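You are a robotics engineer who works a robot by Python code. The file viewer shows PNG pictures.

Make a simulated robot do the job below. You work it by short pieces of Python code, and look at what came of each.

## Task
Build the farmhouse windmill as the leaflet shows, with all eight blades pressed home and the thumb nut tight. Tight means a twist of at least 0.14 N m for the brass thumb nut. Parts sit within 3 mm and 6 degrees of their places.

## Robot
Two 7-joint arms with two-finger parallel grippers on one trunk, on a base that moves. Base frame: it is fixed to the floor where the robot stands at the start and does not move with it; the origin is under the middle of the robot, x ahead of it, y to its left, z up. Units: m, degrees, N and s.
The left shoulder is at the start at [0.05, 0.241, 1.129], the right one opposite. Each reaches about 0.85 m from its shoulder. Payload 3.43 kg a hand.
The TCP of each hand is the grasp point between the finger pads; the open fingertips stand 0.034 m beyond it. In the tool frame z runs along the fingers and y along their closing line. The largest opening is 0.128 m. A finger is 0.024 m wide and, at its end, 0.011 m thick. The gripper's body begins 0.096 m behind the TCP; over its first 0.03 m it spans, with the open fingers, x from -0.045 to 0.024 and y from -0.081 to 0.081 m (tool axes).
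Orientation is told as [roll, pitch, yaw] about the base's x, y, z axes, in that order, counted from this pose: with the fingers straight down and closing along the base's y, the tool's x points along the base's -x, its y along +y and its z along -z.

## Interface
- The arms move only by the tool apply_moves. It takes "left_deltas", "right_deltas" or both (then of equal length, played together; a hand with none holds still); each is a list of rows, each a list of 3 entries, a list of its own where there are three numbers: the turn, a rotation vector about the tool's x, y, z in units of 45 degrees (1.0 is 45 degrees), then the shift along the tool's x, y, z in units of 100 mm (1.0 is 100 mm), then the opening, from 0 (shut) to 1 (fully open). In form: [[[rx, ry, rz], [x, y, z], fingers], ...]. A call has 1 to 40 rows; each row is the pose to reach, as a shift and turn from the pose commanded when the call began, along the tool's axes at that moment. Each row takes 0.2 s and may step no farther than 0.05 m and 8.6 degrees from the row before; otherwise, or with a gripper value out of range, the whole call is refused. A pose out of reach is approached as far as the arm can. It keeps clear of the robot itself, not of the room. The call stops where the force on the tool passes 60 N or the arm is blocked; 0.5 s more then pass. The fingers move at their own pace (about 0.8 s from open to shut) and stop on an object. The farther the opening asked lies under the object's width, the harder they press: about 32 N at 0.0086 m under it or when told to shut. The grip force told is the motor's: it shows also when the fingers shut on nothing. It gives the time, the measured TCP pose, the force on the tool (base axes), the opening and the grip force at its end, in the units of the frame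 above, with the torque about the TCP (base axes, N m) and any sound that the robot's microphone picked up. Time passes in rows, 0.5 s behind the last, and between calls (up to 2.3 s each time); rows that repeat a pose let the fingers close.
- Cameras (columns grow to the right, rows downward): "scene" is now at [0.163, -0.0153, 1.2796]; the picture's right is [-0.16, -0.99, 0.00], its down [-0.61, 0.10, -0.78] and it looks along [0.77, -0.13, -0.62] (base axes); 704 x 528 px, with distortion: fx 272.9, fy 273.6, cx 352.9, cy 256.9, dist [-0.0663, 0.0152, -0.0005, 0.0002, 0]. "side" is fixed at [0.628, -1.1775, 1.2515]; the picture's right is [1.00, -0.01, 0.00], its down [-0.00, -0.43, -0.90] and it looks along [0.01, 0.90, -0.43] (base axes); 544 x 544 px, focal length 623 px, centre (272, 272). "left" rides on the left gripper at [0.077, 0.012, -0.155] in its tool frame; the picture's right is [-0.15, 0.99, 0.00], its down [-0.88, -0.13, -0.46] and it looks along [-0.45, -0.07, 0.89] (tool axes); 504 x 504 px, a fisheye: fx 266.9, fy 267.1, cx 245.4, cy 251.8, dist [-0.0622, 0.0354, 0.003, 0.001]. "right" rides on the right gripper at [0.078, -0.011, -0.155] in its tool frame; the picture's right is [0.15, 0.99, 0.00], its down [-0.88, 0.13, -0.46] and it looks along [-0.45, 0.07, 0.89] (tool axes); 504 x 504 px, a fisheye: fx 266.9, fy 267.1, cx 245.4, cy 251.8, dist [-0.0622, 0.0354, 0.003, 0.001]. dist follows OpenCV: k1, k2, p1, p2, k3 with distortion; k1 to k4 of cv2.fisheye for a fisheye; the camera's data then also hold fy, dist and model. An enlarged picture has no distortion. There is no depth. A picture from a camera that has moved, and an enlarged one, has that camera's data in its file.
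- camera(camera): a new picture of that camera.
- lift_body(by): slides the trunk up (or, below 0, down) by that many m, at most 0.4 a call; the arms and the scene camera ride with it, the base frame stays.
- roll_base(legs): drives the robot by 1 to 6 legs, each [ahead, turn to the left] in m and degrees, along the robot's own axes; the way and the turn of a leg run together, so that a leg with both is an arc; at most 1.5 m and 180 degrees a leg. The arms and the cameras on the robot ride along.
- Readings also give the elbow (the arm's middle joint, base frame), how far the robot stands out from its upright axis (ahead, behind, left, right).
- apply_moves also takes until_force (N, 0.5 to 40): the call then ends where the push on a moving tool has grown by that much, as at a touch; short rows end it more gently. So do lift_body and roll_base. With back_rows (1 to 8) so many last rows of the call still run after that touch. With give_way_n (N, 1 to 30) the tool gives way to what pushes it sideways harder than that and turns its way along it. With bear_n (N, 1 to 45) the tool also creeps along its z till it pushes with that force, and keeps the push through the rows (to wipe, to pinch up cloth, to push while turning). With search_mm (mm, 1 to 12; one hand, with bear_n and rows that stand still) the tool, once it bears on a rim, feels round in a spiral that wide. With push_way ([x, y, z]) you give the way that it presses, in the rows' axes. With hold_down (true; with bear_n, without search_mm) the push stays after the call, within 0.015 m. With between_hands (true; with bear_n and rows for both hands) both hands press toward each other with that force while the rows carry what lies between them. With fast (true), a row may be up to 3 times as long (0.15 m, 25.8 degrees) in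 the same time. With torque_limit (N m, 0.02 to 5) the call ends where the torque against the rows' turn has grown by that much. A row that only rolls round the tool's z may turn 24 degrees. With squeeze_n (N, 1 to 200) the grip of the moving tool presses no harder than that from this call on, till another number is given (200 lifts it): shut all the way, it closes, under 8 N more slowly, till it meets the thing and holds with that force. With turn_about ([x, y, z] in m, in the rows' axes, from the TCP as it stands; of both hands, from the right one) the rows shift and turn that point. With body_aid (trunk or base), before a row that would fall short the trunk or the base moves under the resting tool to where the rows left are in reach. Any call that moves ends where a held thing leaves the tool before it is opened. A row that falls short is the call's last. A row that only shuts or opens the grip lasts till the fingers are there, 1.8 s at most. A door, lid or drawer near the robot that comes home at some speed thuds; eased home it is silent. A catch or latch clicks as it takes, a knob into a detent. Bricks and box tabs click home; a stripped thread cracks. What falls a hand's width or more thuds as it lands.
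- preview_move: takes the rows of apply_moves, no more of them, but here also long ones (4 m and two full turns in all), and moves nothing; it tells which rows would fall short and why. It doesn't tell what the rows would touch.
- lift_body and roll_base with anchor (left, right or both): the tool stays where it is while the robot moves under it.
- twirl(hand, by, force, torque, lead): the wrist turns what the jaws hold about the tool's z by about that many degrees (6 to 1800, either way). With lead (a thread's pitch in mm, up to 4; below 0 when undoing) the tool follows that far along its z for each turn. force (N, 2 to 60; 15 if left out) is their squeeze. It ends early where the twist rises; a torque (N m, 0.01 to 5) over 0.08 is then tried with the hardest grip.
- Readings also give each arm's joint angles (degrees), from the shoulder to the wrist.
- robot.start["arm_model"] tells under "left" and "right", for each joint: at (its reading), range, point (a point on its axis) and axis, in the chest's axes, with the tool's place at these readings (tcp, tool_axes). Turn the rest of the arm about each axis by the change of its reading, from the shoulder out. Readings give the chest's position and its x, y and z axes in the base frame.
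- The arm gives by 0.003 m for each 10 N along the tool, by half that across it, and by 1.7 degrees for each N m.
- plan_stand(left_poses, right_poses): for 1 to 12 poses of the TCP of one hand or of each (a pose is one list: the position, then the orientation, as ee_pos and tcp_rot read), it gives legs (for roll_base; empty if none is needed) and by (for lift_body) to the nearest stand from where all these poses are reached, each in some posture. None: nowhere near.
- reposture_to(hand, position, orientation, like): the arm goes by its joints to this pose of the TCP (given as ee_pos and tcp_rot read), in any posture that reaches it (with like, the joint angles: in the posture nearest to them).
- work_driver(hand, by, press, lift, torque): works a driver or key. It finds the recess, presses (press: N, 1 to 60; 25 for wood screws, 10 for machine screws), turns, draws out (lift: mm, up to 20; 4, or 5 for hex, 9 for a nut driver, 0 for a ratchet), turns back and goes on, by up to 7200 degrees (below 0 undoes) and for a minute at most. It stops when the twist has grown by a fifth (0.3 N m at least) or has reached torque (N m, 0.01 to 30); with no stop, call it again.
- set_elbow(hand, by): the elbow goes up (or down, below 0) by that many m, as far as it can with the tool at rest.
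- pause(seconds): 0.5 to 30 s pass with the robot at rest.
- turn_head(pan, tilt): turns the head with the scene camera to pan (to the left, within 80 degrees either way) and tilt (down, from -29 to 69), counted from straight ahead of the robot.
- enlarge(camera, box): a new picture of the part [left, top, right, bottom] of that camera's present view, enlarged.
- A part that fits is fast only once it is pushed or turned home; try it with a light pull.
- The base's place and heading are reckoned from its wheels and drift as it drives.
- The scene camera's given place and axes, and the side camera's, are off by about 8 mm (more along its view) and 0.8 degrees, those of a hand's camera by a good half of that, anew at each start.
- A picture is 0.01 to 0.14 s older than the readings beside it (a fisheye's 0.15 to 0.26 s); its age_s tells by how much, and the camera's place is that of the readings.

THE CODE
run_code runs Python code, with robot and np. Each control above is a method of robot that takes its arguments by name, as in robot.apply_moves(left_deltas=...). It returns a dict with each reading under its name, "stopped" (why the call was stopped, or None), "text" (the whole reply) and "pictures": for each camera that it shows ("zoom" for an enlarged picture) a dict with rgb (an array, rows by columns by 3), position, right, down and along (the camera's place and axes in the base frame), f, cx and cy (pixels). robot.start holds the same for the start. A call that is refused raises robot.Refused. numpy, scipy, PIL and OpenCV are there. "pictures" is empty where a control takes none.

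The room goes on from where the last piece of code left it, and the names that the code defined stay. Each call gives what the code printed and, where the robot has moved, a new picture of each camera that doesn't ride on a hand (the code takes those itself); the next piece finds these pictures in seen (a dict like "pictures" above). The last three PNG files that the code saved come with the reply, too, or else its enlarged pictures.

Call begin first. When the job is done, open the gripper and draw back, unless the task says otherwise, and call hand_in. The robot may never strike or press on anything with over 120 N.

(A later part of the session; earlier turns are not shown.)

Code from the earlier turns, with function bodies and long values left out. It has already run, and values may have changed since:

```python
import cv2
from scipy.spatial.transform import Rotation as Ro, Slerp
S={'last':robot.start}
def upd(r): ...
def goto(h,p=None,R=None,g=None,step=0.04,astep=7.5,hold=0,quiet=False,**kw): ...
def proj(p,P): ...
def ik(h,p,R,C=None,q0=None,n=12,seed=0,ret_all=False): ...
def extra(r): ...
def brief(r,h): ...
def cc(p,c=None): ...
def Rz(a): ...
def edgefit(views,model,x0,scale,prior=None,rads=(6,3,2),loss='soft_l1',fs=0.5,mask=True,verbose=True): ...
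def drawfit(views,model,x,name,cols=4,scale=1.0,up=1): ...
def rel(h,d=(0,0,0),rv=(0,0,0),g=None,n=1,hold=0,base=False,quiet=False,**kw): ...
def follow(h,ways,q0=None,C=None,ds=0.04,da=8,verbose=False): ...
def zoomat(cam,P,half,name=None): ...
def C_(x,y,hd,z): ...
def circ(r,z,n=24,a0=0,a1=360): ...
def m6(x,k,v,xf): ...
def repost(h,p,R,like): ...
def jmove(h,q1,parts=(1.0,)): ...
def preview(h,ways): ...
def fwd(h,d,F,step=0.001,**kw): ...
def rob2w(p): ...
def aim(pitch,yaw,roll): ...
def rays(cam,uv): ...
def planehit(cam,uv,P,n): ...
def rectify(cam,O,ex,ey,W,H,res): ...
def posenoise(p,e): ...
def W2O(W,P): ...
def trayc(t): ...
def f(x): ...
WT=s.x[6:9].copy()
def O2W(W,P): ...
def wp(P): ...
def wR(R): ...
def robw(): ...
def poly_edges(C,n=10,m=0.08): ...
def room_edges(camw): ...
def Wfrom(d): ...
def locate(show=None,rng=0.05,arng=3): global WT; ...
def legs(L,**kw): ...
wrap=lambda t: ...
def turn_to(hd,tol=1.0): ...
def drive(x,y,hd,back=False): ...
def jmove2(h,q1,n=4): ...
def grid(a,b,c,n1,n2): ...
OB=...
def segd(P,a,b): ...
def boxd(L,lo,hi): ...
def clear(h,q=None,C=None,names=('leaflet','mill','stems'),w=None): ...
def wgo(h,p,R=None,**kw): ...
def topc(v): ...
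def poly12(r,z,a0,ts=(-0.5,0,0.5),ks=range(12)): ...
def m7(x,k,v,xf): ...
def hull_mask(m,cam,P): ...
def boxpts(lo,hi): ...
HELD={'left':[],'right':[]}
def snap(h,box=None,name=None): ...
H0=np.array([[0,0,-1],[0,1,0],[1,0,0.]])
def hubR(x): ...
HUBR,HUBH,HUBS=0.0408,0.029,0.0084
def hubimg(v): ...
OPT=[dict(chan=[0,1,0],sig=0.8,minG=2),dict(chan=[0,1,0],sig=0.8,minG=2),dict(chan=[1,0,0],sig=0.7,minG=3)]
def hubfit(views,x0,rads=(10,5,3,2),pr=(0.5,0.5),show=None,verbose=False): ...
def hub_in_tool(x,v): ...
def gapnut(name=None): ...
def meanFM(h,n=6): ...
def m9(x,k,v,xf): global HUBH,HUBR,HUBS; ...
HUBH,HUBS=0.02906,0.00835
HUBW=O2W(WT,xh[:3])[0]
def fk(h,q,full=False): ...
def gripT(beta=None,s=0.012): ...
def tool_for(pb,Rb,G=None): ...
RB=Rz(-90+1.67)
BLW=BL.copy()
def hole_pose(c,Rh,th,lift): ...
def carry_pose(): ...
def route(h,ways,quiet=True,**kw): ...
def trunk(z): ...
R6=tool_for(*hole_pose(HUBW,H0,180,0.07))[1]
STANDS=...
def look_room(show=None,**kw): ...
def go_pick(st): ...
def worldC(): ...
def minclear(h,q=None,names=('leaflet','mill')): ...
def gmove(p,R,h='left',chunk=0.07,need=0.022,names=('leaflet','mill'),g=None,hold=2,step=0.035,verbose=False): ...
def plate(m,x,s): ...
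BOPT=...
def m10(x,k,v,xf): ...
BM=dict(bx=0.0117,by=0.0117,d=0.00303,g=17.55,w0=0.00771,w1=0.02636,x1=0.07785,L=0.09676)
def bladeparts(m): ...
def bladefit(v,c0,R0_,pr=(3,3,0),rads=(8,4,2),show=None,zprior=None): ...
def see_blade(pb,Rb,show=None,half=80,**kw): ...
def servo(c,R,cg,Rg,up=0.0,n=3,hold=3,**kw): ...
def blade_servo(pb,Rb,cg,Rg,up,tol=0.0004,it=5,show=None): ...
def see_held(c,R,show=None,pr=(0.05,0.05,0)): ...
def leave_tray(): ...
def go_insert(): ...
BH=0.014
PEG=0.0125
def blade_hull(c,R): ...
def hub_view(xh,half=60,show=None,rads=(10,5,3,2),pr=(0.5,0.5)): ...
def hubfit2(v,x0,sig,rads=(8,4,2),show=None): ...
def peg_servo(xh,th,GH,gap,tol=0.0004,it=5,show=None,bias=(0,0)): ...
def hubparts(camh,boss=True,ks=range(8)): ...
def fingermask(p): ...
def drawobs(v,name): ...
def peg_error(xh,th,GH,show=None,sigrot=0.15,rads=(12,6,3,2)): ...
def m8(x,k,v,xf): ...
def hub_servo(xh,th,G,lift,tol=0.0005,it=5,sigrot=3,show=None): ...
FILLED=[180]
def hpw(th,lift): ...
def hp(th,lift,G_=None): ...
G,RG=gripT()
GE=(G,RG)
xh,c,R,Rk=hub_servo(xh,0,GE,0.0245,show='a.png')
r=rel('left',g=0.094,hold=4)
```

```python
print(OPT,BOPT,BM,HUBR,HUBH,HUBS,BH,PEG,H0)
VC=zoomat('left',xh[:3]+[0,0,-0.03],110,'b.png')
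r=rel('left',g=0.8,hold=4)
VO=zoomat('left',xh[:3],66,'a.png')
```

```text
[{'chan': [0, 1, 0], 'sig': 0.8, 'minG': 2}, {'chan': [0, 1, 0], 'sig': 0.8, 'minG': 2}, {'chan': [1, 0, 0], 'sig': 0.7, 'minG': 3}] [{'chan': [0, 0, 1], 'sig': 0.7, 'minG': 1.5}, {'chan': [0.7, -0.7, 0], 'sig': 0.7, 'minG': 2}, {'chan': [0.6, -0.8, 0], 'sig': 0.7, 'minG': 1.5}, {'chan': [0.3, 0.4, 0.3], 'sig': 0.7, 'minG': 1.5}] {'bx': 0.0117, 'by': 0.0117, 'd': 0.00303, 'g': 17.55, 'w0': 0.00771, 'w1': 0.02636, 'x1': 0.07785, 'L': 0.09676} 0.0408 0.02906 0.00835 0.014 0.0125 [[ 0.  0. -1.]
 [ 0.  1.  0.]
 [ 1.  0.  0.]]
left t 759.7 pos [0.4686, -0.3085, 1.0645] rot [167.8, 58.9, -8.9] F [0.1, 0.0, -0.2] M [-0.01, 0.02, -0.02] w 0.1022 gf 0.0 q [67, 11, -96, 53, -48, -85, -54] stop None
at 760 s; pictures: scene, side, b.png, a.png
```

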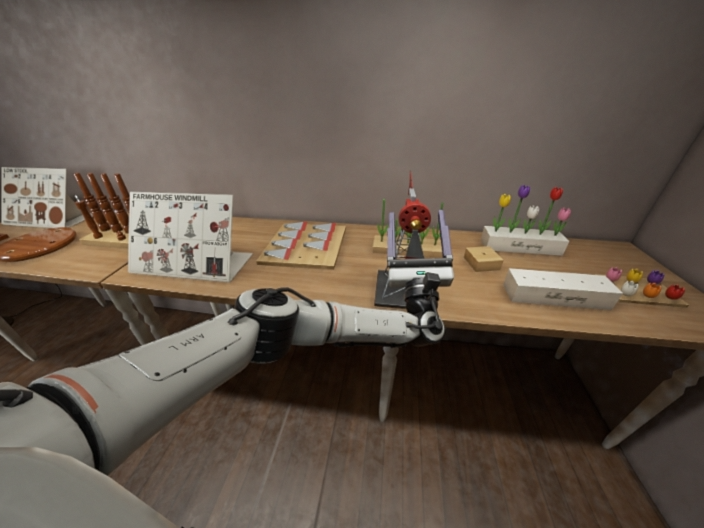

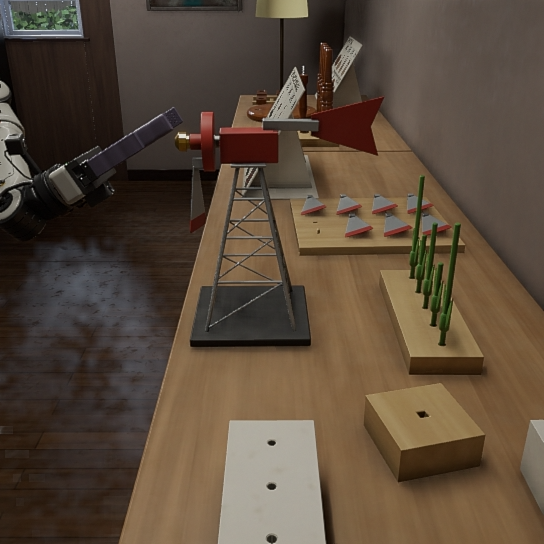

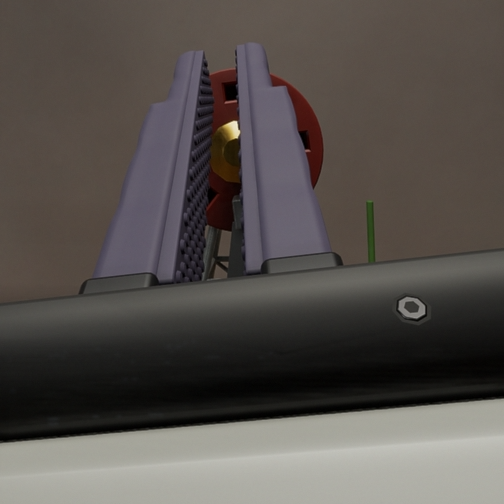

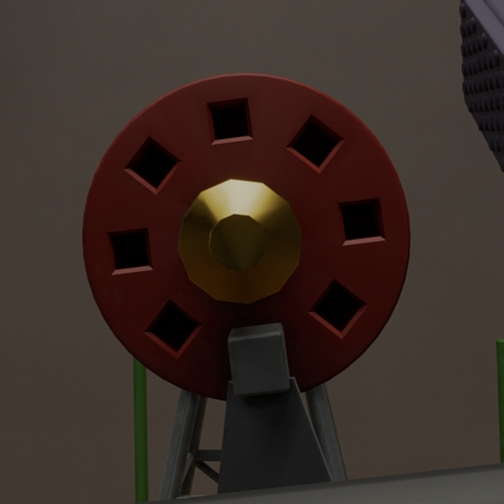

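```python
NUT=dict(r=0.0122,a=0.0,h=0.032,dx=0,dy=0)
OPT2=[{'chan':[0,1,0],'sig':0.8,'minG':2},{'chan':[0,0,1],'sig':0.8,'minG':1.5},{'chan':[1,0,0],'sig':0.7,'minG':3}]
def hubimg(v):
    im=np.log(v['rgb'].astype(float)+6); q=dict(v)
    q['rgb']=np.stack([40*im[...,0],60*(im[...,0]-im[...,1])+60,60*(im[...,0]-im[...,2])+60],2); return q
def rotor_pts(v,xf):
    key=(id(v['position']),xf.tobytes(),tuple(FILLED))
    if S.get('rk')==key: return S['rv']
    cam=cc(v); R=hubR(xf); camh=R.T@(cam['position']-xf[:3]); W=lambda P:P@R.T+xf[:3]
    sh=v['rgb'].shape[:2]; mn=np.zeros(sh,np.uint8); mb=np.zeros(sh,np.uint8)
    hull_mask(mn,cam,W(np.r_[circ(0.0133,0.021)[0],circ(0.0133,0.032)[0],circ(0.007,0.039)[0]])); hull_mask(mn,cam,W(np.r_[circ(0.011,0)[0],circ(0.011,0.017)[0]]))
    for th in FILLED:
        for Hh in blade_hull(*hole_pose(np.zeros(3),np.eye(3),th,0)): hull_mask(mb,cam,W(Hh))
    k=np.ones((9,9),np.uint8); mn=cv2.dilate(mn,k); mb=cv2.dilate(mb,k)|mn
    def vis(P,m):
        u=np.round(proj(cam,W(P))).astype(int); ok=(u[:,0]>=0)&(u[:,1]>=0)&(u[:,0]<sh[1])&(u[:,1]<sh[0]); ok[ok]=m[u[ok,1],u[ok,0]]==0; return ok
    P,T,kind=hubparts(camh,ks=[k for k in range(8) if 45*k not in FILLED]) if len(FILLED)<8 else (*circ(HUBR,-0.0005,120),np.zeros(120,int))
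    ok=vis(P,mb); P,T,kind=[P[ok]],[T[ok]],[kind[ok]]
    for th in FILLED:
        cb,Rb_=hole_pose(np.zeros(3),np.eye(3),th,0); cl=Rb_.T@(camh-cb); Q=[];U=[];K=[]
        for s in(-1,1):
            d=plate(BM,0.05,s)-plate(BM,0.0,s); d/=np.linalg.norm(d)
            for t in np.r_[np.linspace(0.0075,0.03,10),np.linspace(0.034,0.074,9)]: Q.append(plate(BM,t,s));U.append(d);K.append(1)
            for t in np.linspace(-0.005,0.002,4): Q.append([t,s*0.0065,-0.001 if s*cl[1]<0.0065 else -0.0132]);U.append([1,0,0]);K.append(0)
        for t in np.linspace(-0.0045,0.0045,5): Q.append([-0.0065,t,-0.001 if -cl[0]<0.0065 else -0.0132]);U.append([0,1,0]);K.append(0)
        for xx in(BM['x1'],BM['L']):
            a,b=plate(BM,xx,-1),plate(BM,xx,1)
            for t in np.linspace(0.15,0.85,7): Q.append(a+(b-a)*t);U.append((b-a)/np.linalg.norm(b-a));K.append(0)
        Q=np.array(Q)@Rb_.T+cb; U=np.array(U,float)@Rb_.T; ok=vis(Q,mn); P.append(Q[ok]);T.append(U[ok]);kind.append(np.array(K)[ok])
    S['rk']=key; S['rv']=(np.concatenate(P),np.concatenate(T),np.concatenate(kind),camh); return S['rv']
def nut_pts(camh0,N):
    P,T=poly12(N['r'],N['h'],N['a'],ts=(-0.6,0,0.6)); P[(P[:,:2]@camh0[:2])/N['r']>N['r'],2]=0.0235
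    return P+[N['dx'],N['dy'],0],T
def m8(x,k,v,xf):
    P,T,kind,camh=rotor_pts(v,xf); R=hubR(x); R0_=R@Rz(-x[5]); Pn,Tn=nut_pts(Rz(xf[5])@camh,NUT)
    return cc(v),np.r_[P@R.T,Pn@R0_.T]+x[:3],np.r_[T@R.T,Tn@R0_.T],[OPT2[i] for i in kind]+[OPT2[0]]*len(Pn)
xo,res,n=hubfit2(VO,xh,[0.003,0.004,0.004,0.05,0.05,3],rads=(12,6,3,2)); print(np.round(xo,4),res,n)
R0_=hubR(np.r_[xo[:5],0]); camh0=R0_.T@(cc(VO)['position']-xo[:3])
def mn_(y,k,v,yf):
    P,T=nut_pts(camh0,dict(r=y[0],a=y[1],h=0.032,dx=y[2],dy=y[3])); return cc(v),P@R0_.T+xo[:3],T@R0_.T,OPT2[0]
for a0 in (0,10,20):
    y=edgefit([hubimg(VO)],mn_,[0.0125,a0,0,0],[1e-3,1,1e-3,1e-3],rads=(6,3,2),verbose=False); print(np.round(y,5),np.median(np.abs(S['fit'].fun)),len(S['fit'].fun))
drawfit([VO],m8,xo,'a.png',1)
```

```text
[ 0.5357 -0.3085  1.0489  1.6555 -0.6943  6.1977] 0.18120235353100056 257
[ 1.31400e-02 -8.04642e+00  6.70000e-04 -6.40000e-04] 0.12036030168424448 36
[ 1.321000e-02  1.841655e+01  6.600000e-04 -6.400000e-04] 0.25182211830755974 36
[ 1.314000e-02  2.195092e+01  6.600000e-04 -6.400000e-04] 0.13063408542992053 36
at 760 s; pictures: a.png
```

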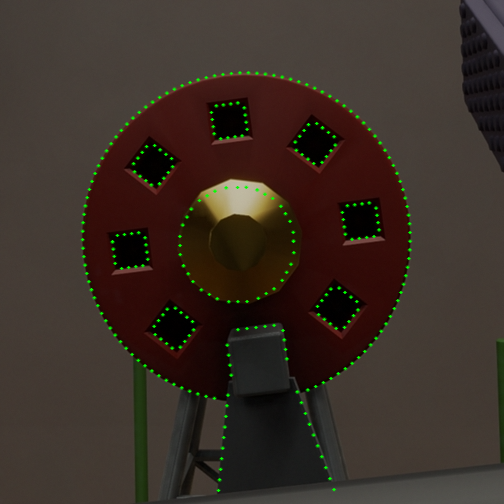

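```python
NUT=dict(r=0.01314,a=-8.05,h=0.032,dx=0.00025,dy=0); S['rk']=None
xo,res,n=hubfit2(VO,xh,[0.003,0.004,0.004,2,2,3],rads=(12,6,3,2)); print(np.round(xo,4),res,n)
def perr(x,v,th,GH):
    c,R=hub_in_tool(x,v); Rk=R@Rz(th); hole=c+Rk[:,0]*HUBH
    tip=GH[0]+GH[1]@np.array([0,0,-BH-PEG]); return Rk.T@(tip-hole),np.degrees(Ro.from_matrix(Rk.T@GH[1]).as_rotvec()),Rk
print([np.round(t,2) for t in (perr(xo,VO,0,GE)[0]*1000,perr(xo,VO,0,GE)[1])])
r=rel('left',g=0.094,hold=4,quiet=True)
HELD['left']=blade_hull(*GE)
VC=zoomat('left',xh[:3],70)
for d in ([0,0,0],[0.001,0.002,0.002],[-0.001,-0.002,0.002],[0,0.002,-0.002]):
    x,res,n=hubfit2(VC,xo+np.r_[d,0,0,0],[0.0015,0.004,0.004,0.05,0.05,0.15],rads=(14,6,3,2)); print(np.round(perr(x,VC,0,GE)[0]*1000,2),res,n)
drawobs(VC,'a.png'); HELD['left']=[]
```

```text
[ 0.5359 -0.3086  1.049   2.6733 -0.0199  6.1574] 0.15378980642823967 281
[array([ 1.1 ,  0.27, 13.01]), array([-1.01, -0.27,  0.08])]
[ 1.06  0.31 12.94] 0.1137461551373336 57
[ 1.06  0.31 12.94] 0.12856673305447283 57
[ 1.06  0.3  12.93] 0.12590871834309028 57
[ 1.06  0.3  12.94] 0.1267939641126758 57
at 762 s; pictures: scene, side, a.png
```

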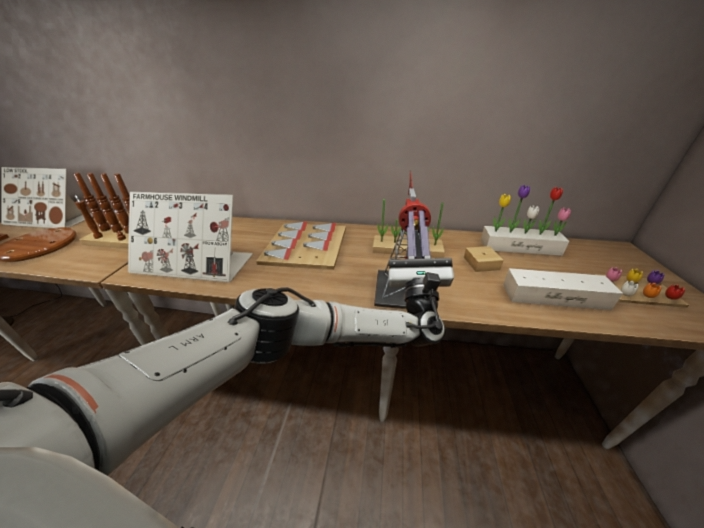

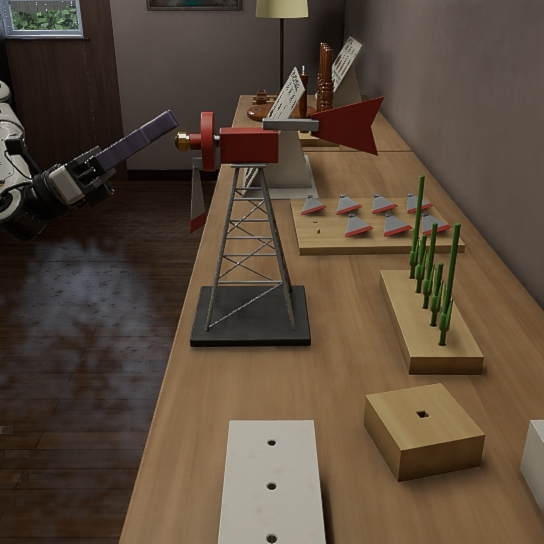

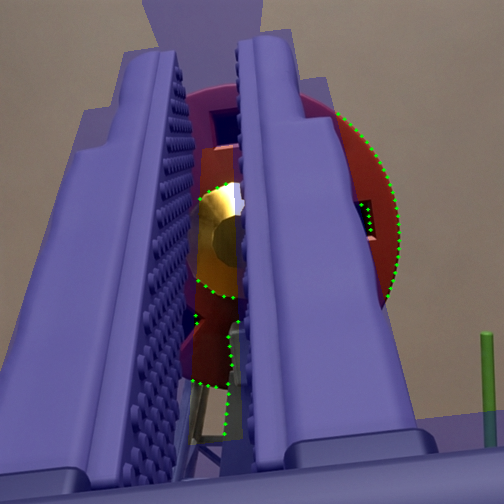

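```python
xh=xo.copy(); HYAW=xo[3]-WT[2]; HPIT=xo[4]; ROT=xo[5]
def elbow_to(z):
    d=z-S['last']['left_elbow'][2]
    if abs(d)>0.015:
        r=upd(robot.set_elbow(hand='left',by=float(d)))
        if r['stopped'] or extra(r): brief(r,'left')
def to_top(th=6):
    route('left',[hp(t,0.08) for t in (180,150,120)],step=0.035); elbow_to(1.12)
    route('left',[hp(t,0.08) for t in (90,60)],step=0.035); elbow_to(1.03)
    route('left',[hp(t,0.08) for t in (30,th)],step=0.035,hold=1)
def from_top():
    route('left',[hp(t,0.08) for t in (30,60)],step=0.035); elbow_to(1.12)
    route('left',[hp(t,0.08) for t in (90,120)],step=0.035); elbow_to(1.21)
    route('left',[hp(t,0.08) for t in (150,180)],step=0.035)
def from_hub():
    route('left',[(wp([0.33,-0.2,1.09]),wR(R6)),carry_pose()]); trunk(1.225)
r=rel('left',hubR(xh)[:,2]*0.055,base=True,n=3)
from_top(); from_hub()
go_pick(STANDS[5])
```

```text
left t 762.9 pos [0.4136, -0.3107, 1.064] rot [167.8, 58.9, -8.9] F [0.4, 0.5, 0.7] M [-0.01, -0.02, 0.0] w 0.012 gf 0.1 q [66, 15, -98, 69, -48, -94, -62] stop None
left t 765.4 pos [0.4129, -0.2999, 1.0567] rot [106.0, 25.4, -53.9] F [0.5, 0.1, 0.6] M [0.01, -0.01, -0.01] w 0.012 gf 0.1 q [61, 0, -76, 56, -45, -102, -24] stop None
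left t 769.5 pos [0.4115, -0.3016, 1.0427] rot [73.9, -25.9, -53.4] F [0.4, 0.1, -0.6] M [-0.02, -0.03, 0.04] w 0.012 gf 0.0 q [78, 5, -86, 66, 3, -108, 34] stop None
left t 773.7 pos [0.413, -0.3135, 1.034] rot [-0.6, -60.3, 3.4] F [0.0, 0.8, 0.1] M [0.01, -0.09, 0.03] w 0.012 gf 0.1 q [94, 22, -101, 89, 33, -83, 97] stop None
left t 778.7 pos [0.2033, -0.0199, 1.1076] rot [-0.3, 30.0, 88.3] F [-0.5, -0.1, 0.0] M [0.02, 0.03, 0.0] w 0.012 gf 0.0 q [93, 88, -69, 106, 121, -93, 132] stop None
trunk 1.222 None []
drove to [  0.159  -0.129 -20.409]
locate score 0.045 res 0.42 n 104/112 shift [-0.0053  0.0017 -0.2727] robot [  0.164  -0.134 -20.137] OK
at 788 s; pictures: scene, side, z1.png
```

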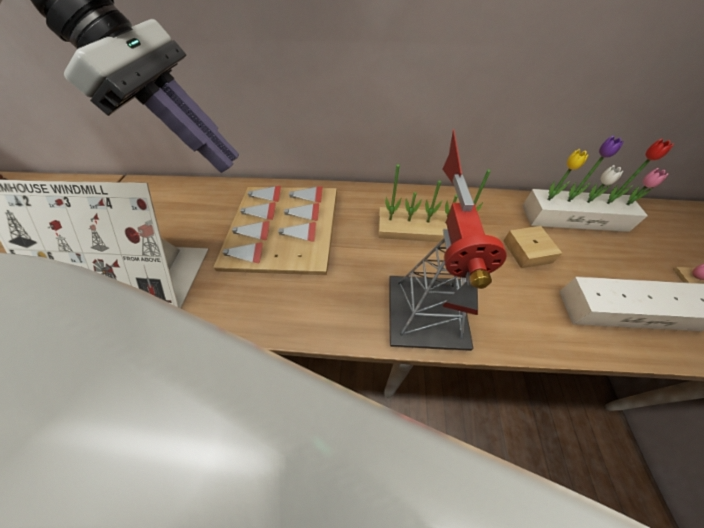

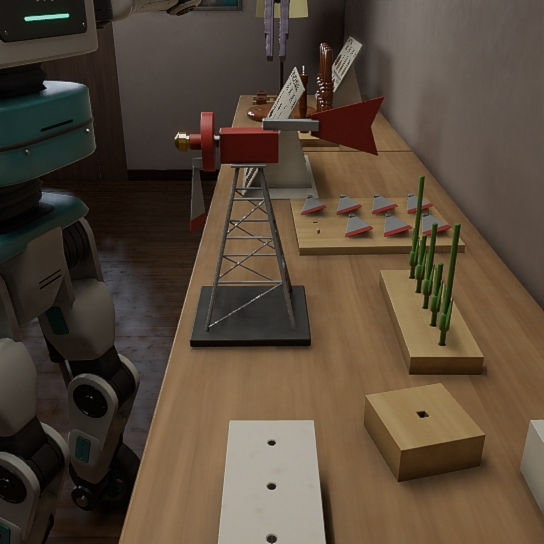

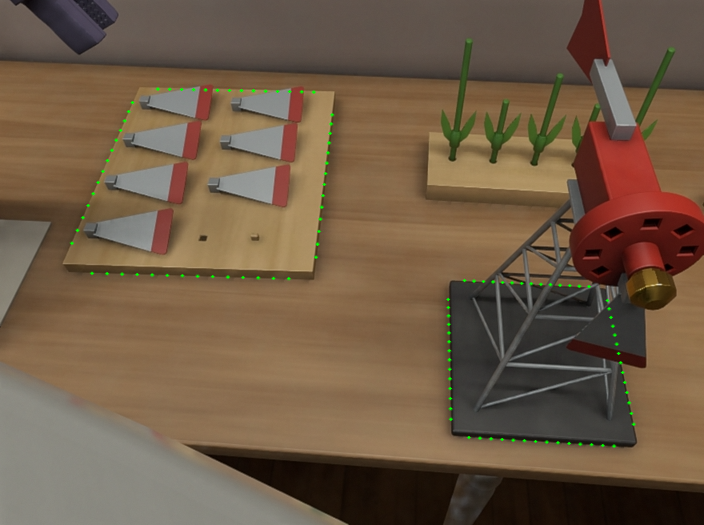

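```python
print(OB['mill'].min(0),OB['mill'].max(0),len(OB['mill']))
disc=np.concatenate([circ(r_,z_,int(8+r_*250))[0] for r_ in (0.04,0.07,0.1,0.13) for z_ in (0.0,0.02)])@H0.T+HUBW
OB['mill']=np.r_[OB['mill'],disc]
for k in BLW if isinstance(BLW,dict) else range(len(BLW)): print(k,np.round(BLW[k],4))
SG=0.011
G,RG=gripT(s=SG); GV=G-0.0006*RG[:,2]
i=5; pb,Rb=wp(np.r_[BLW[i][:2],0.7945]),wR(RB); pt,Rt=tool_for(pb,Rb)
for o in follow('left',[(pt+[0,-0.06,0.22],Rt),(pt+[0,0,0.04],Rt),(pt,Rt)]): print(o,minclear('left',o[2]))
r=gmove(pt+[0,-0.06,0.22],Rt,g=0.3); r=gmove(pt+[0,0,0.04],Rt)
v=snap('left',name='a.png')
```

```text
[ 0.505      -0.44151346  0.78      ] [ 0.79       -0.1617      1.18995336] 528
0 [0.7306 0.2274 0.792 ]
1 [0.8111 0.2295 0.792 ]
2 [0.8923 0.2312 0.792 ]
3 [0.9737 0.2337 0.792 ]
4 [0.7344 0.0909 0.792 ]
5 [0.8157 0.0928 0.792 ]
6 [0.8967 0.0952 0.792 ]
7 [0.9765 0.098  0.792 ]
(np.float64(23.9), np.float64(0.0), array([ 85,  63, -77,  69, 111, -83, 117]), array([0.52, 0.27, 1.21])) (0.167, 'leaflet', 'fore')
(np.float64(35.3), np.float64(0.0), array([ 64,  61, -79,  55, 118, -69,  94]), array([0.51, 0.27, 1.15])) (0.045, 'leaflet', 'fore')
(np.float64(44.6), np.float64(0.0), array([ 60,  57, -78,  49, 119, -66,  90]), array([0.52, 0.25, 1.14])) (0.03, 'leaflet', 'fore')
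at [0.8009 0.0471 1.0449] q [85, 63, -77, 70, 111, -83, 117] clear (0.166, 'leaflet', 'fore')
at [0.8027 0.1037 0.8637] q [65, 61, -80, 55, 118, -68, 95] clear (0.048, 'leaflet', 'fore')
at 793 s; pictures: scene, side, a.png
```

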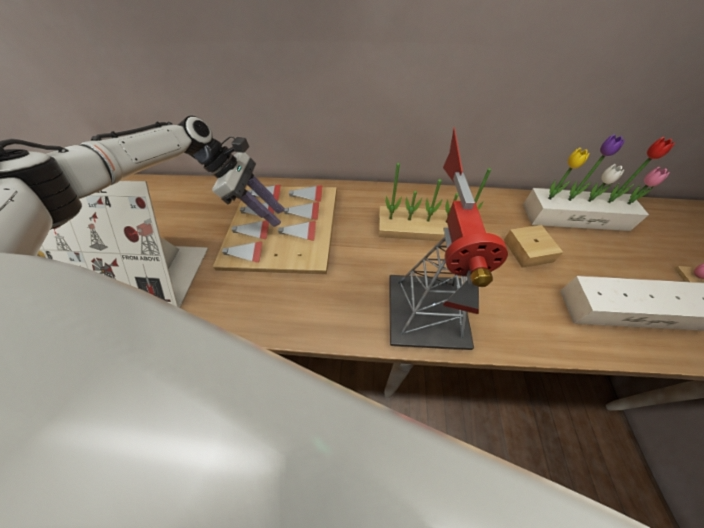

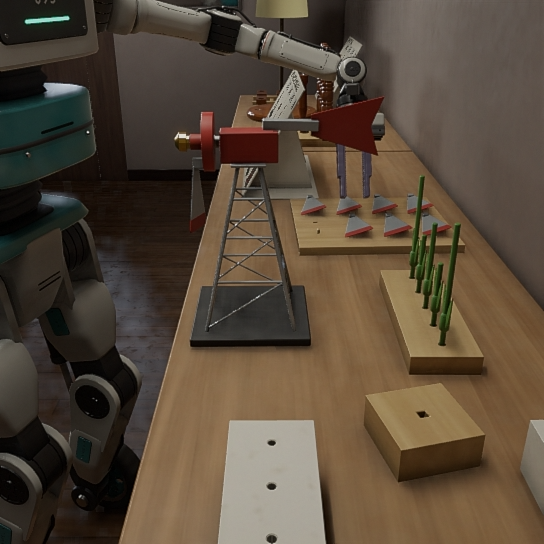

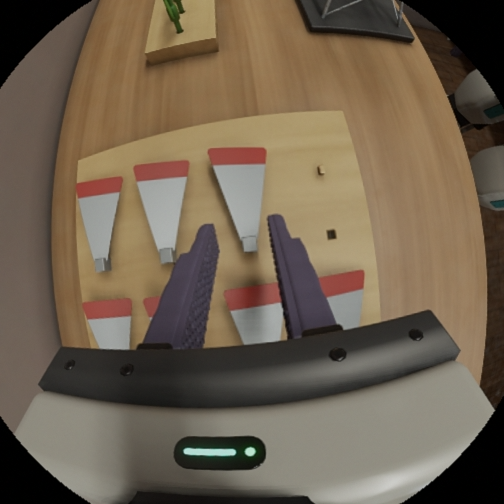

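```python
SG=0.0105
G,RG=gripT(s=SG); GV=G-0.0006*RG[:,2]
r=rel('left',g=0.2,hold=2,quiet=True)
c,R,pb=blade_servo(pb,Rb,GV,RG,0.010,tol=0.0008,show='a.png')
c,R,pb=blade_servo(pb,Rb,GV,RG,0.0,tol=0.0006,show='b.png')
print(O2W(WT,pb))
v=zoomat('side',O2W(WT,pb)[0],45,'c.png')
```

```text
blade in tool [-24.89   1.84  65.16] turn [ 1.09 -0.1  -0.27] res 0.32 n 86
blade in tool [-8.76  0.59 45.67] turn [ 0.17  0.04 -0.4 ] res 0.05 n 90
blade in tool [-9.32 -0.7  41.73] turn [ 0.3   0.03 -0.31] res 0.05 n 90
blade in tool [-9.09 -0.9  41.86] turn [ 0.26  0.07 -0.37] res 0.06 n 90
blade in tool [-10.3    0.76  41.06] turn [ 0.42 -0.02 -0.37] res 0.08 n 89
err (blade axes, mm) [-0.81 -0.76  0.39] ang 0.11 F [-0.5, 0.4, 0.2] (0.033, 'leaflet', 'fore')
blade in tool [-10.29   0.75  41.12] turn [ 0.27 -0.01 -0.38] res 0.07 n 90
blade in tool [-4.44  0.57 33.95] turn [ 0.26  0.08 -0.32] res 0.06 n 90
blade in tool [-4.94 -0.47 32.62] turn [ 0.25  0.08 -0.36] res 0.08 n 90
blade in tool [-5.57  0.57 33.23] turn [ 0.15  0.03 -0.29] res 0.05 n 90
blade in tool [-3.82  0.46 32.86] turn [ 0.27  0.06 -0.29] res 0.06 n 90
err (blade axes, mm) [ 0.72 -0.46  0.72] ang 0.12 F [-0.1, 0.4, -0.3] (0.029, 'leaflet', 'fore')
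[[0.81391123 0.09157905 0.79447824]]
at 805 s; pictures: scene, side, a.png, b.png, c.png
```

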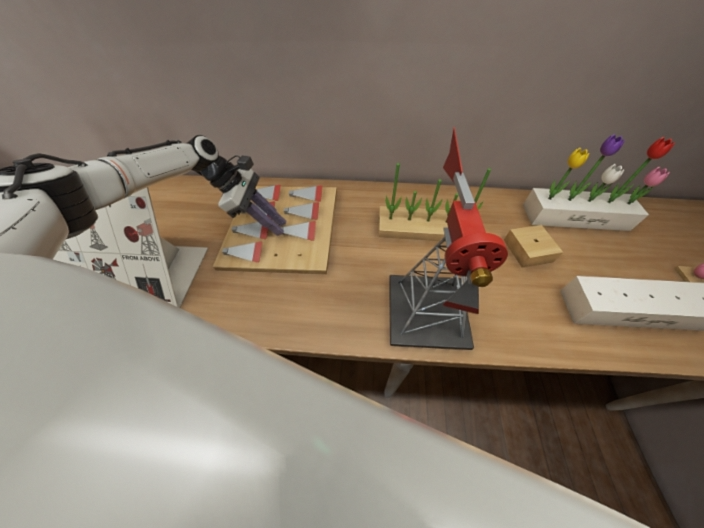

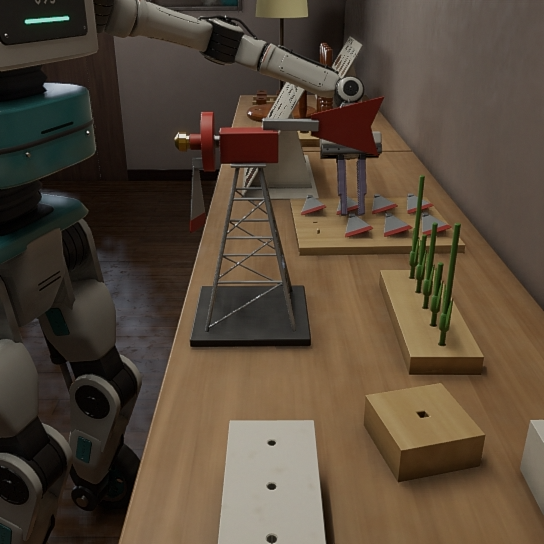

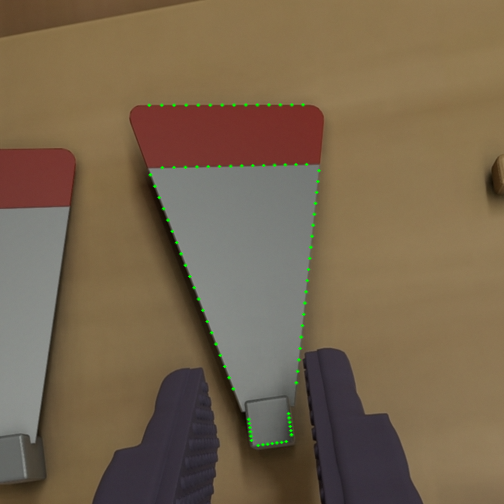

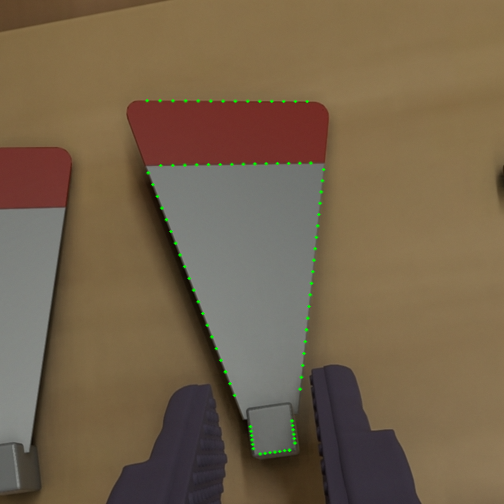

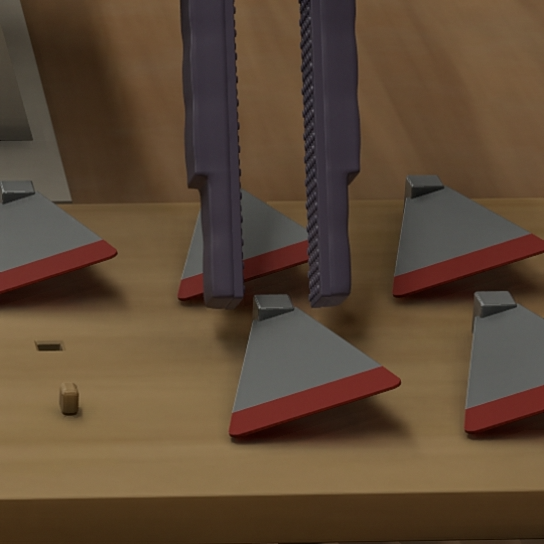

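```python
def blade_servo(pb,Rb,cg,Rg,up,tol=0.0006,it=6,show=None):
    for i in range(it):
        v=zoomat('left',pb+Rb[:,0]*0.042,80)
        c,R,d,res,n=bladefit(v,v['tR'].T@(pb-v['tp']),v['tR'].T@Rb,show=show,rads=(8,4,2) if i else (16,8,4,2)); pb=v['tp']+v['tR']@c
        e=c+R[:,2]*up-cg; ea=np.degrees(np.linalg.norm(Ro.from_matrix(R@Rg.T).as_rotvec()))
        print(' err',np.round(R.T@e*1000,2),'ang %.2f res %.2f n %d'%(ea,res,n))
        if n<50: raise RuntimeError('poor blade fit')
        if np.linalg.norm(e)<tol and ea<0.8 and res<0.2 or i==it-1: break
        k=0.5 if np.linalg.norm(e)<0.002 else 0.95
        r=servo(c-(1-k)*e,R,cg,Rg,up=up,n=max(2,int(np.linalg.norm(e)/0.003)),hold=3,quiet=True)
        if S['last']['stopped']: raise RuntimeError(S['last']['stopped'])
    print('F',S['last']['left_force'],minclear('left'))
    return c,R,pb
c,R,pb=blade_servo(pb,Rb,GV,RG,0.0,tol=0.0006)
r=rel('left',g=0,hold=4)
c1,R1,v=see_held(c,R)
r=rel('left',R[:,2]*0.008,n=6,hold=1,until_force=8)
r=rel('left',R[:,2]*0.025,n=6,hold=2)
ch,Rh,v=see_held(c,R,show='a.png')
```

```text
err [ 0.74 -0.46  0.62] ang 0.09 res 0.06 n 90
 err [-0.34  0.57  0.48] ang 0.13 res 0.07 n 90
 err [ 0.66  0.21 -0.71] ang 0.29 res 0.07 n 90
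 err [-0.69  0.15 -0.31] ang 0.28 res 0.07 n 90
 err [-0.43 -0.76  0.17] ang 0.25 res 0.06 n 90
 err [-0.4   0.29  0.07] ang 0.31 res 0.05 n 90
F [-0.5, 0.0, 0.4] (0.029, 'leaflet', 'fore')
left t 812.0 pos [0.8004, 0.1039, 0.8254] rot [-0.7, 30.1, 91.7] F [0.3, 0.6, 0.3] M [-0.03, 0.01, -0.01] w 0.0118 gf 32.1 q [60, 59, -79, 52, 119, -65, 91] stop None
held [-5.31 -0.13 32.58] vs plan [-0.71  0.13  0.22] [ 0.2  -0.11  0.21] res 0.15 n 70
left t 813.6 pos [0.8004, 0.1043, 0.8312] rot [-0.7, 30.0, 91.7] F [-1.1, -0.2, 0.5] M [-0.01, 0.07, 0.03] w 0.0118 gf 31.8 q [61, 60, -79, 53, 119, -66, 92] stop None
left t 815.3 pos [0.8019, 0.1036, 0.8578] rot [-0.7, 30.0, 91.7] F [-0.3, 0.8, -0.6] M [0.02, -0.04, 0.01] w 0.0118 gf 32.1 q [64, 62, -78, 57, 117, -67, 95] stop None
held [-5.45 -0.31 33.9 ] vs plan [-0.17  0.31 -0.99] [-0.05 -0.22  0.08] res 0.12 n 70
at 815 s; pictures: scene, side, a.png
```

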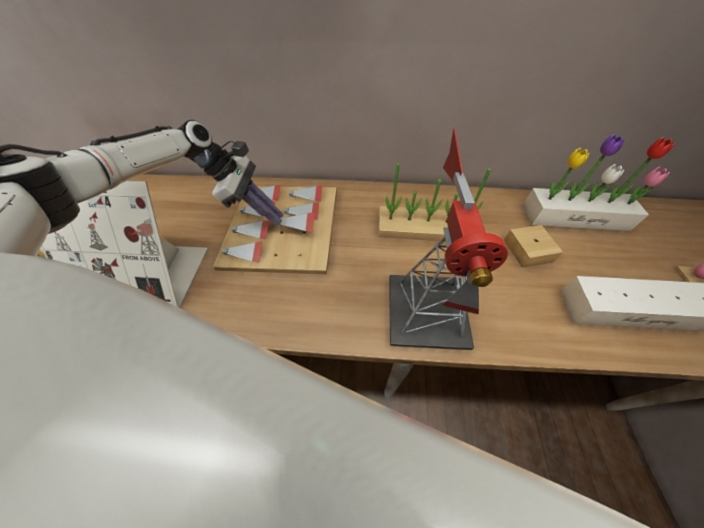

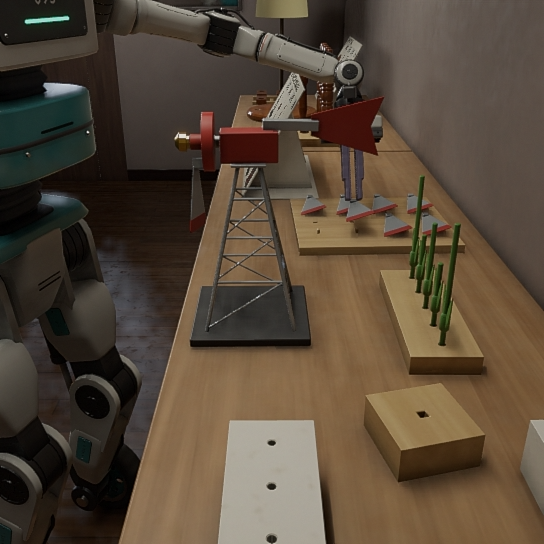

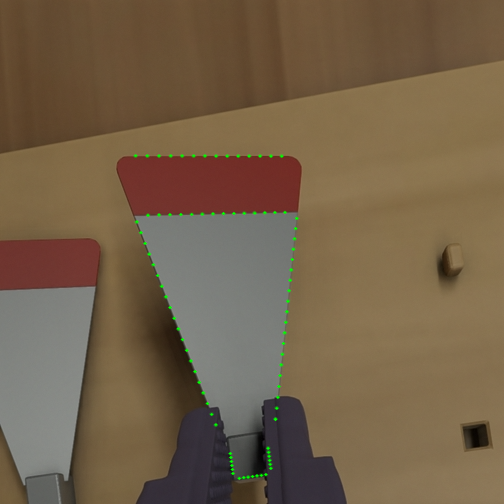

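```python
GH=(GV+RG@[-0.0005,0.0002,0.0],Rh); HELD['left']=blade_hull(*GH)
leave_tray(); go_insert()
xh=np.r_[wp(HUBW),WT[2]+HYAW,HPIT,ROT]
route('left',[(wp([0.33,-0.2,1.09]),wR(R6)),hp(180,0.08)])
elbow_to(1.22)
to_top(6)
v=snap('left',name='a.png')
```

```text
at [0.8007 0.0768 1.0577] q [86, 66, -76, 68, 112, -86, 114] clear (0.167, 'leaflet', 'body')
at [0.8024 0.077  1.1423] q [95, 62, -72, 62, 109, -97, 118] clear (0.212, 'leaflet', 'fore')
at [0.6359 0.0735 1.1425] q [93, 87, -69, 106, 120, -93, 132] clear (0.228, 'leaflet', 'body')
drove to [ -0.26   -0.233 -19.837]
trunk 1.1798 None []
locate score 0.045 res 0.50 n 105/112 shift [ 0.0068 -0.0085  0.217 ] robot [ -0.267  -0.221 -20.154] OK
left t 835.4 pos [0.4177, -0.3183, 1.0306] rot [-0.3, -60.0, 2.7] F [0.9, -0.6, -0.3] M [0.01, 0.03, 0.03] w 0.0118 gf 32.4 q [91, 24, -98, 90, 31, -85, 96] stop None
left t 839.3 pos [0.4177, -0.3053, 1.0389] rot [73.4, -25.8, -53.3] F [-1.0, 0.3, -0.2] M [-0.04, 0.02, -0.01] w 0.0118 gf 32.5 q [100, 0, -124, 67, 46, -98, 57] stop None
left t 843.3 pos [0.4148, -0.3064, 1.0551] rot [105.7, 25.6, -53.7] F [1.2, 0.2, 0.0] M [0.0, 0.03, 0.02] w 0.0118 gf 31.6 q [82, -1, -116, 58, 2, -112, -3] stop None
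left t 847.7 pos [0.4174, -0.3168, 1.0629] rot [168.4, 59.2, -7.4] F [-0.4, 0.5, -0.5] M [0.01, 0.02, -0.03] w 0.0118 gf 32.0 q [66, 15, -98, 70, -48, -96, -63] stop None
at 848 s; pictures: scene, side, a.png
```

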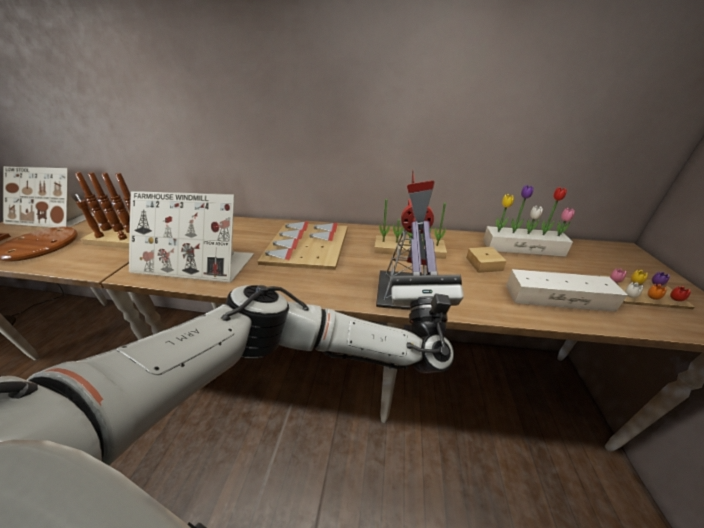

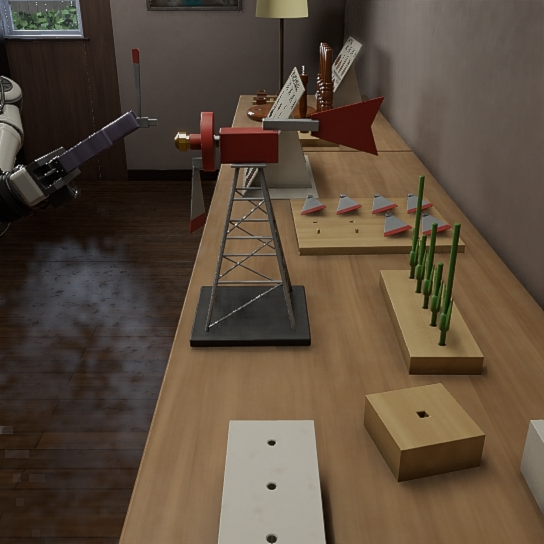

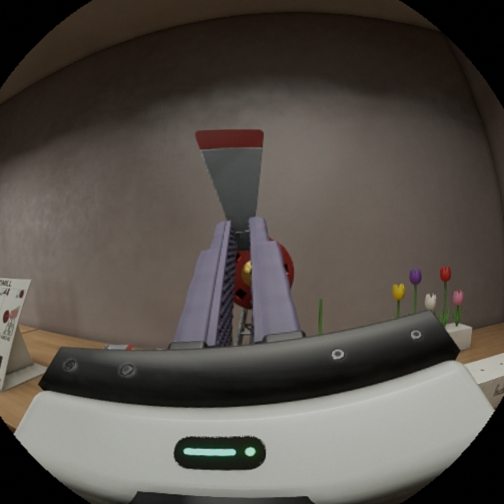

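```python
def side_look(xh,show='a.png',rots=(0,)):
    r=rel('left',[0,-0.07,0],n=3,hold=2,quiet=True)
    if r['stopped'] or extra(r): brief(r,'left'); raise RuntimeError('side')
    v=zoomat('left',xh[:3],62); best=None
    for dr in rots:
        x0=xh.copy(); x0[5]+=dr
        x,res,n=hubfit2(v,x0,[0.01,0.02,0.02,0.1,0.1,5],rads=(36,24,14,8,4,2))
        x,res,n=hubfit2(v,x,[0.01,0.01,0.01,0.7,0.7,5],rads=(6,3,2))
        good=int((np.abs(S['fit'].fun)<0.5).sum()); print('hub',np.round(x,4),'res %.2f n %d good %d'%(res,n,good))
        if best is None or good>best[0]: best=(good,x)
    drawfit([v],m8,best[1],show,1); return best[1],v
ch,Rh,v=see_held(*GH)
xh,vs=side_look(xh)
```

```text
held [-5.24 -0.2  32.88] vs plan [-0.5  0.2  0. ] [-0.05 -0.22  0.08] res 0.00 n 3
hub [ 0.5383 -0.3164  1.0472  3.0232  0.0707  6.2651] res 0.20 n 270 good 221
at 849 s; pictures: scene, side, a.png
```

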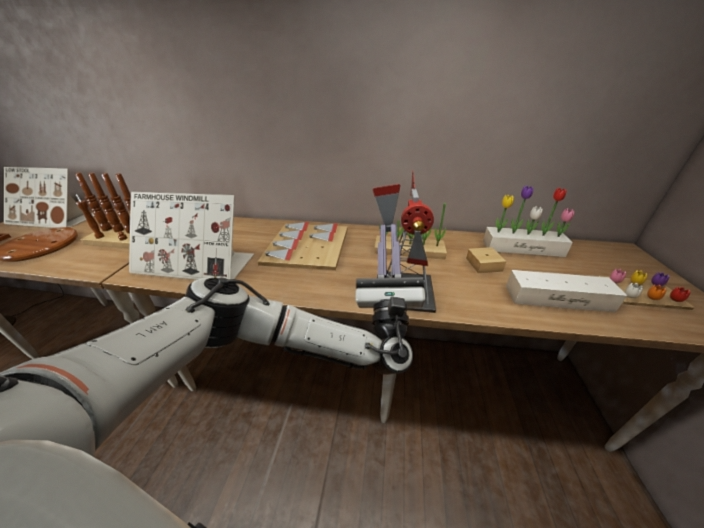

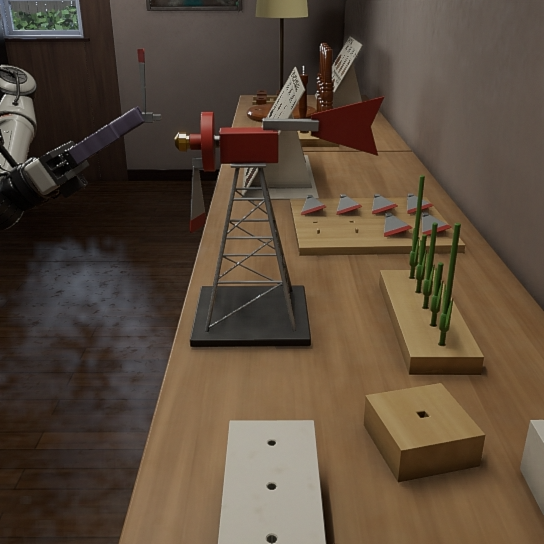

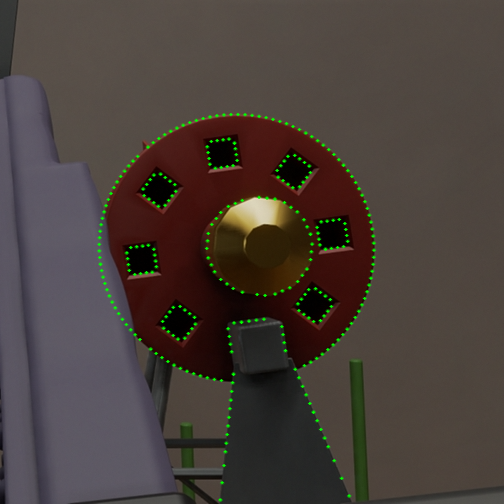

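```python
def check_held(GH):
    h=HELD['left']; HELD['left']=[]
    try: o=see_held(*GH,show='b.png')
    finally: HELD['left']=h
    return o
def peg_error(xh,th,GH,show=None,sigrot=0.15,rads=(14,6,3,2),half=72):
    v=zoomat('left',xh[:3]+hubR(xh)@Rz(th)@np.array([0.003,0,0]),half)
    x,res,n=hubfit2(v,xh,[0.0015,0.004,0.004,0.05,0.05,sigrot],rads=rads)
    good=int((np.abs(S['fit'].fun[:-6])<0.5).sum())
    if show: drawobs(v,show)
    e,ang,Rk=perr(x,v,th,GH)
    print('peg-socket (out,tang,lift)',np.round(e*1000,2),'ang',np.round(ang,2),'res %.2f n %d good %d'%(res,n,good),'hub',np.round(x,4)[[0,1,2,5]])
    if good<20 or res>0.4: drawobs(v,'bad.png'); raise RuntimeError('poor hub fit')
    return e,ang,Rk,x
def peg_servo(xh,th,GH,gap,tol=0.0005,it=7,show=None,bias=(0,0)):
    for i in range(it):
        e,ang,Rk,x=peg_error(xh,th,GH,show=show,rads=(14,6,3,2) if i else (24,14,6,3,2)); d=np.array([bias[0],bias[1],gap])-e
        xh=np.r_[x[:3],xh[3:]]
        if np.hypot(d[0],d[1])<tol and abs(d[2])<0.0012 and np.abs(ang).max()<0.8: break
        if i==it-1: break
        tip=GH[0]+GH[1]@np.array([0,0,-BH-PEG])
        r=rel('left',Rk@(d*np.where(np.abs(d)<0.0015,0.55,0.92)),-Rk@ang*np.where(np.abs(ang).max()<0.5,0,1),n=max(2,int(np.linalg.norm(d)/0.004)),hold=3,quiet=True,turn_about=[float(t) for t in tip])
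        if r['stopped'] or extra(r): brief(r,'left'); raise RuntimeError('servo')
    return e,Rk,xh
check_held(GH)
TH=0
route('left',[tool_for(*hole_pose(xh[:3],hubR(xh),TH,0.075),G=GH),tool_for(*hole_pose(xh[:3],hubR(xh),TH,PEG+0.03),G=GH)],step=0.025,hold=1)
e,Rk,xh=peg_servo(xh,TH,GH,0.012,tol=0.0008,show='a.png')
v=zoomat('side',[0.525,-0.30,1.06],45,'c.png')
```

```text
held [-4.62  0.3  31.82] vs plan [-0.5  -0.3   1.23] [0.43 0.93 0.1 ] res 0.26 n 71
left t 850.7 pos [0.4513, -0.319, 1.0637] rot [167.7, 60.1, -7.5] F [0.1, 0.7, 0.1] M [-0.01, 0.04, -0.01] w 0.0118 gf 32.0 q [66, 12, -96, 60, -47, -90, -60] stop None
peg-socket (out,tang,lift) [-1.63 -1.59 28.46] ang [0.2  0.34 0.06] res 0.22 n 50 good 42 hub [ 0.5379 -0.3158  1.0478  6.0794]
peg-socket (out,tang,lift) [-0.06 -0.03 12.84] ang [0.21 0.46 0.17] res 0.13 n 53 good 42 hub [ 0.5384 -0.3162  1.0474  5.9314]
at 852 s; pictures: scene, side, b.png, a.png, c.png
```

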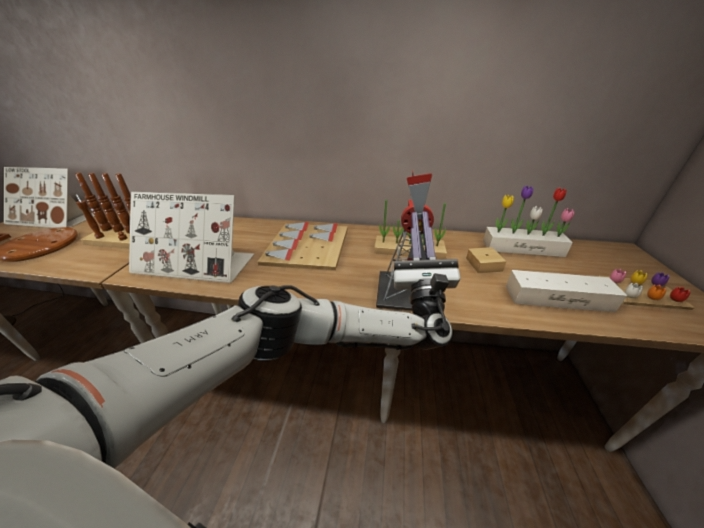

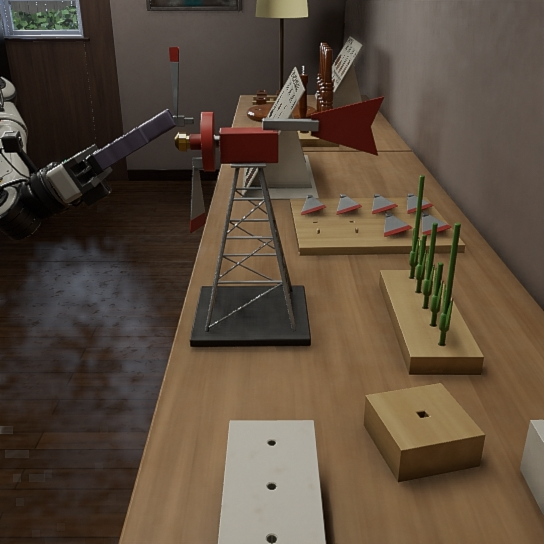

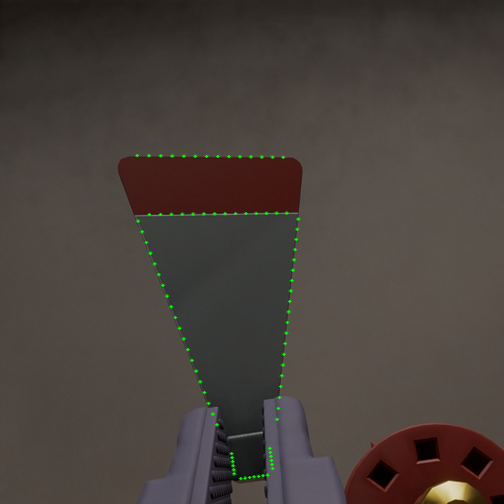

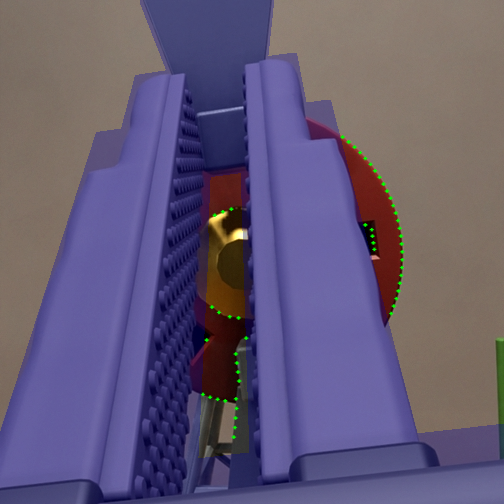

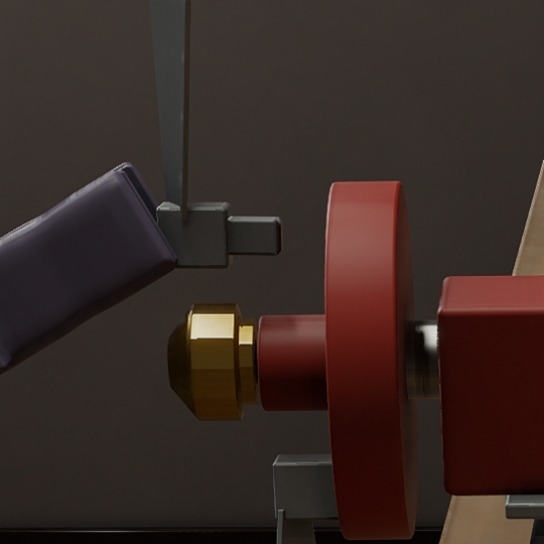

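```python
e,Rk,xh=peg_servo(xh,TH,GH,0.004,tol=0.0005,show='a.png')
v=zoomat('side',[0.525,-0.30,1.06],45,'b.png')
r=rel('left',-Rk[:,2]*(e[2]-0.0018+0.008),n=18,hold=1,until_force=3)
v=zoomat('side',[0.525,-0.30,1.06],45,'c.png')
print(meanFM('left',3))
e2,ang,Rk2,x_=peg_error(xh,TH,GH,show='a.png')
```

```text
peg-socket (out,tang,lift) [-0.07 -0.02 12.85] ang [0.21 0.45 0.2 ] res 0.13 n 53 good 43 hub [ 0.5384 -0.3162  1.0474  5.91  ]
peg-socket (out,tang,lift) [-0.32 -0.11  4.63] ang [0.26 0.46 0.17] res 0.17 n 53 good 44 hub [ 0.5375 -0.3158  1.048   5.9458]
left t 856.9 pos [0.4807, -0.3188, 1.0657] rot [167.7, 60.1, -7.4] F [-0.4, 0.0, -0.5] M [-0.01, 0.01, -0.02] w 0.0118 gf 31.8 q [67, 10, -95, 51, -47, -85, -56] stop stopped in row 15 (left hand): the force on the tool changed by as much as was asked; the commanded pose now lies on the row's line, as far along as the tool got stopped in row 15 (left hand): the force on the tool changed by as much as was asked; the commanded pose now lies on the row's line, as far along as the tool got
(array([ 0.23333333,  0.46666667, -0.46666667]), array([-0.02      ,  0.00666667,  0.03      ]))
peg-socket (out,tang,lift) [-0.32  0.04 -1.59] ang [0.25 0.4  0.83] res 0.16 n 53 good 45 hub [ 0.5379 -0.3152  1.0479  5.3143]
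at 858 s; pictures: scene, side, b.png, c.png, a.png
```

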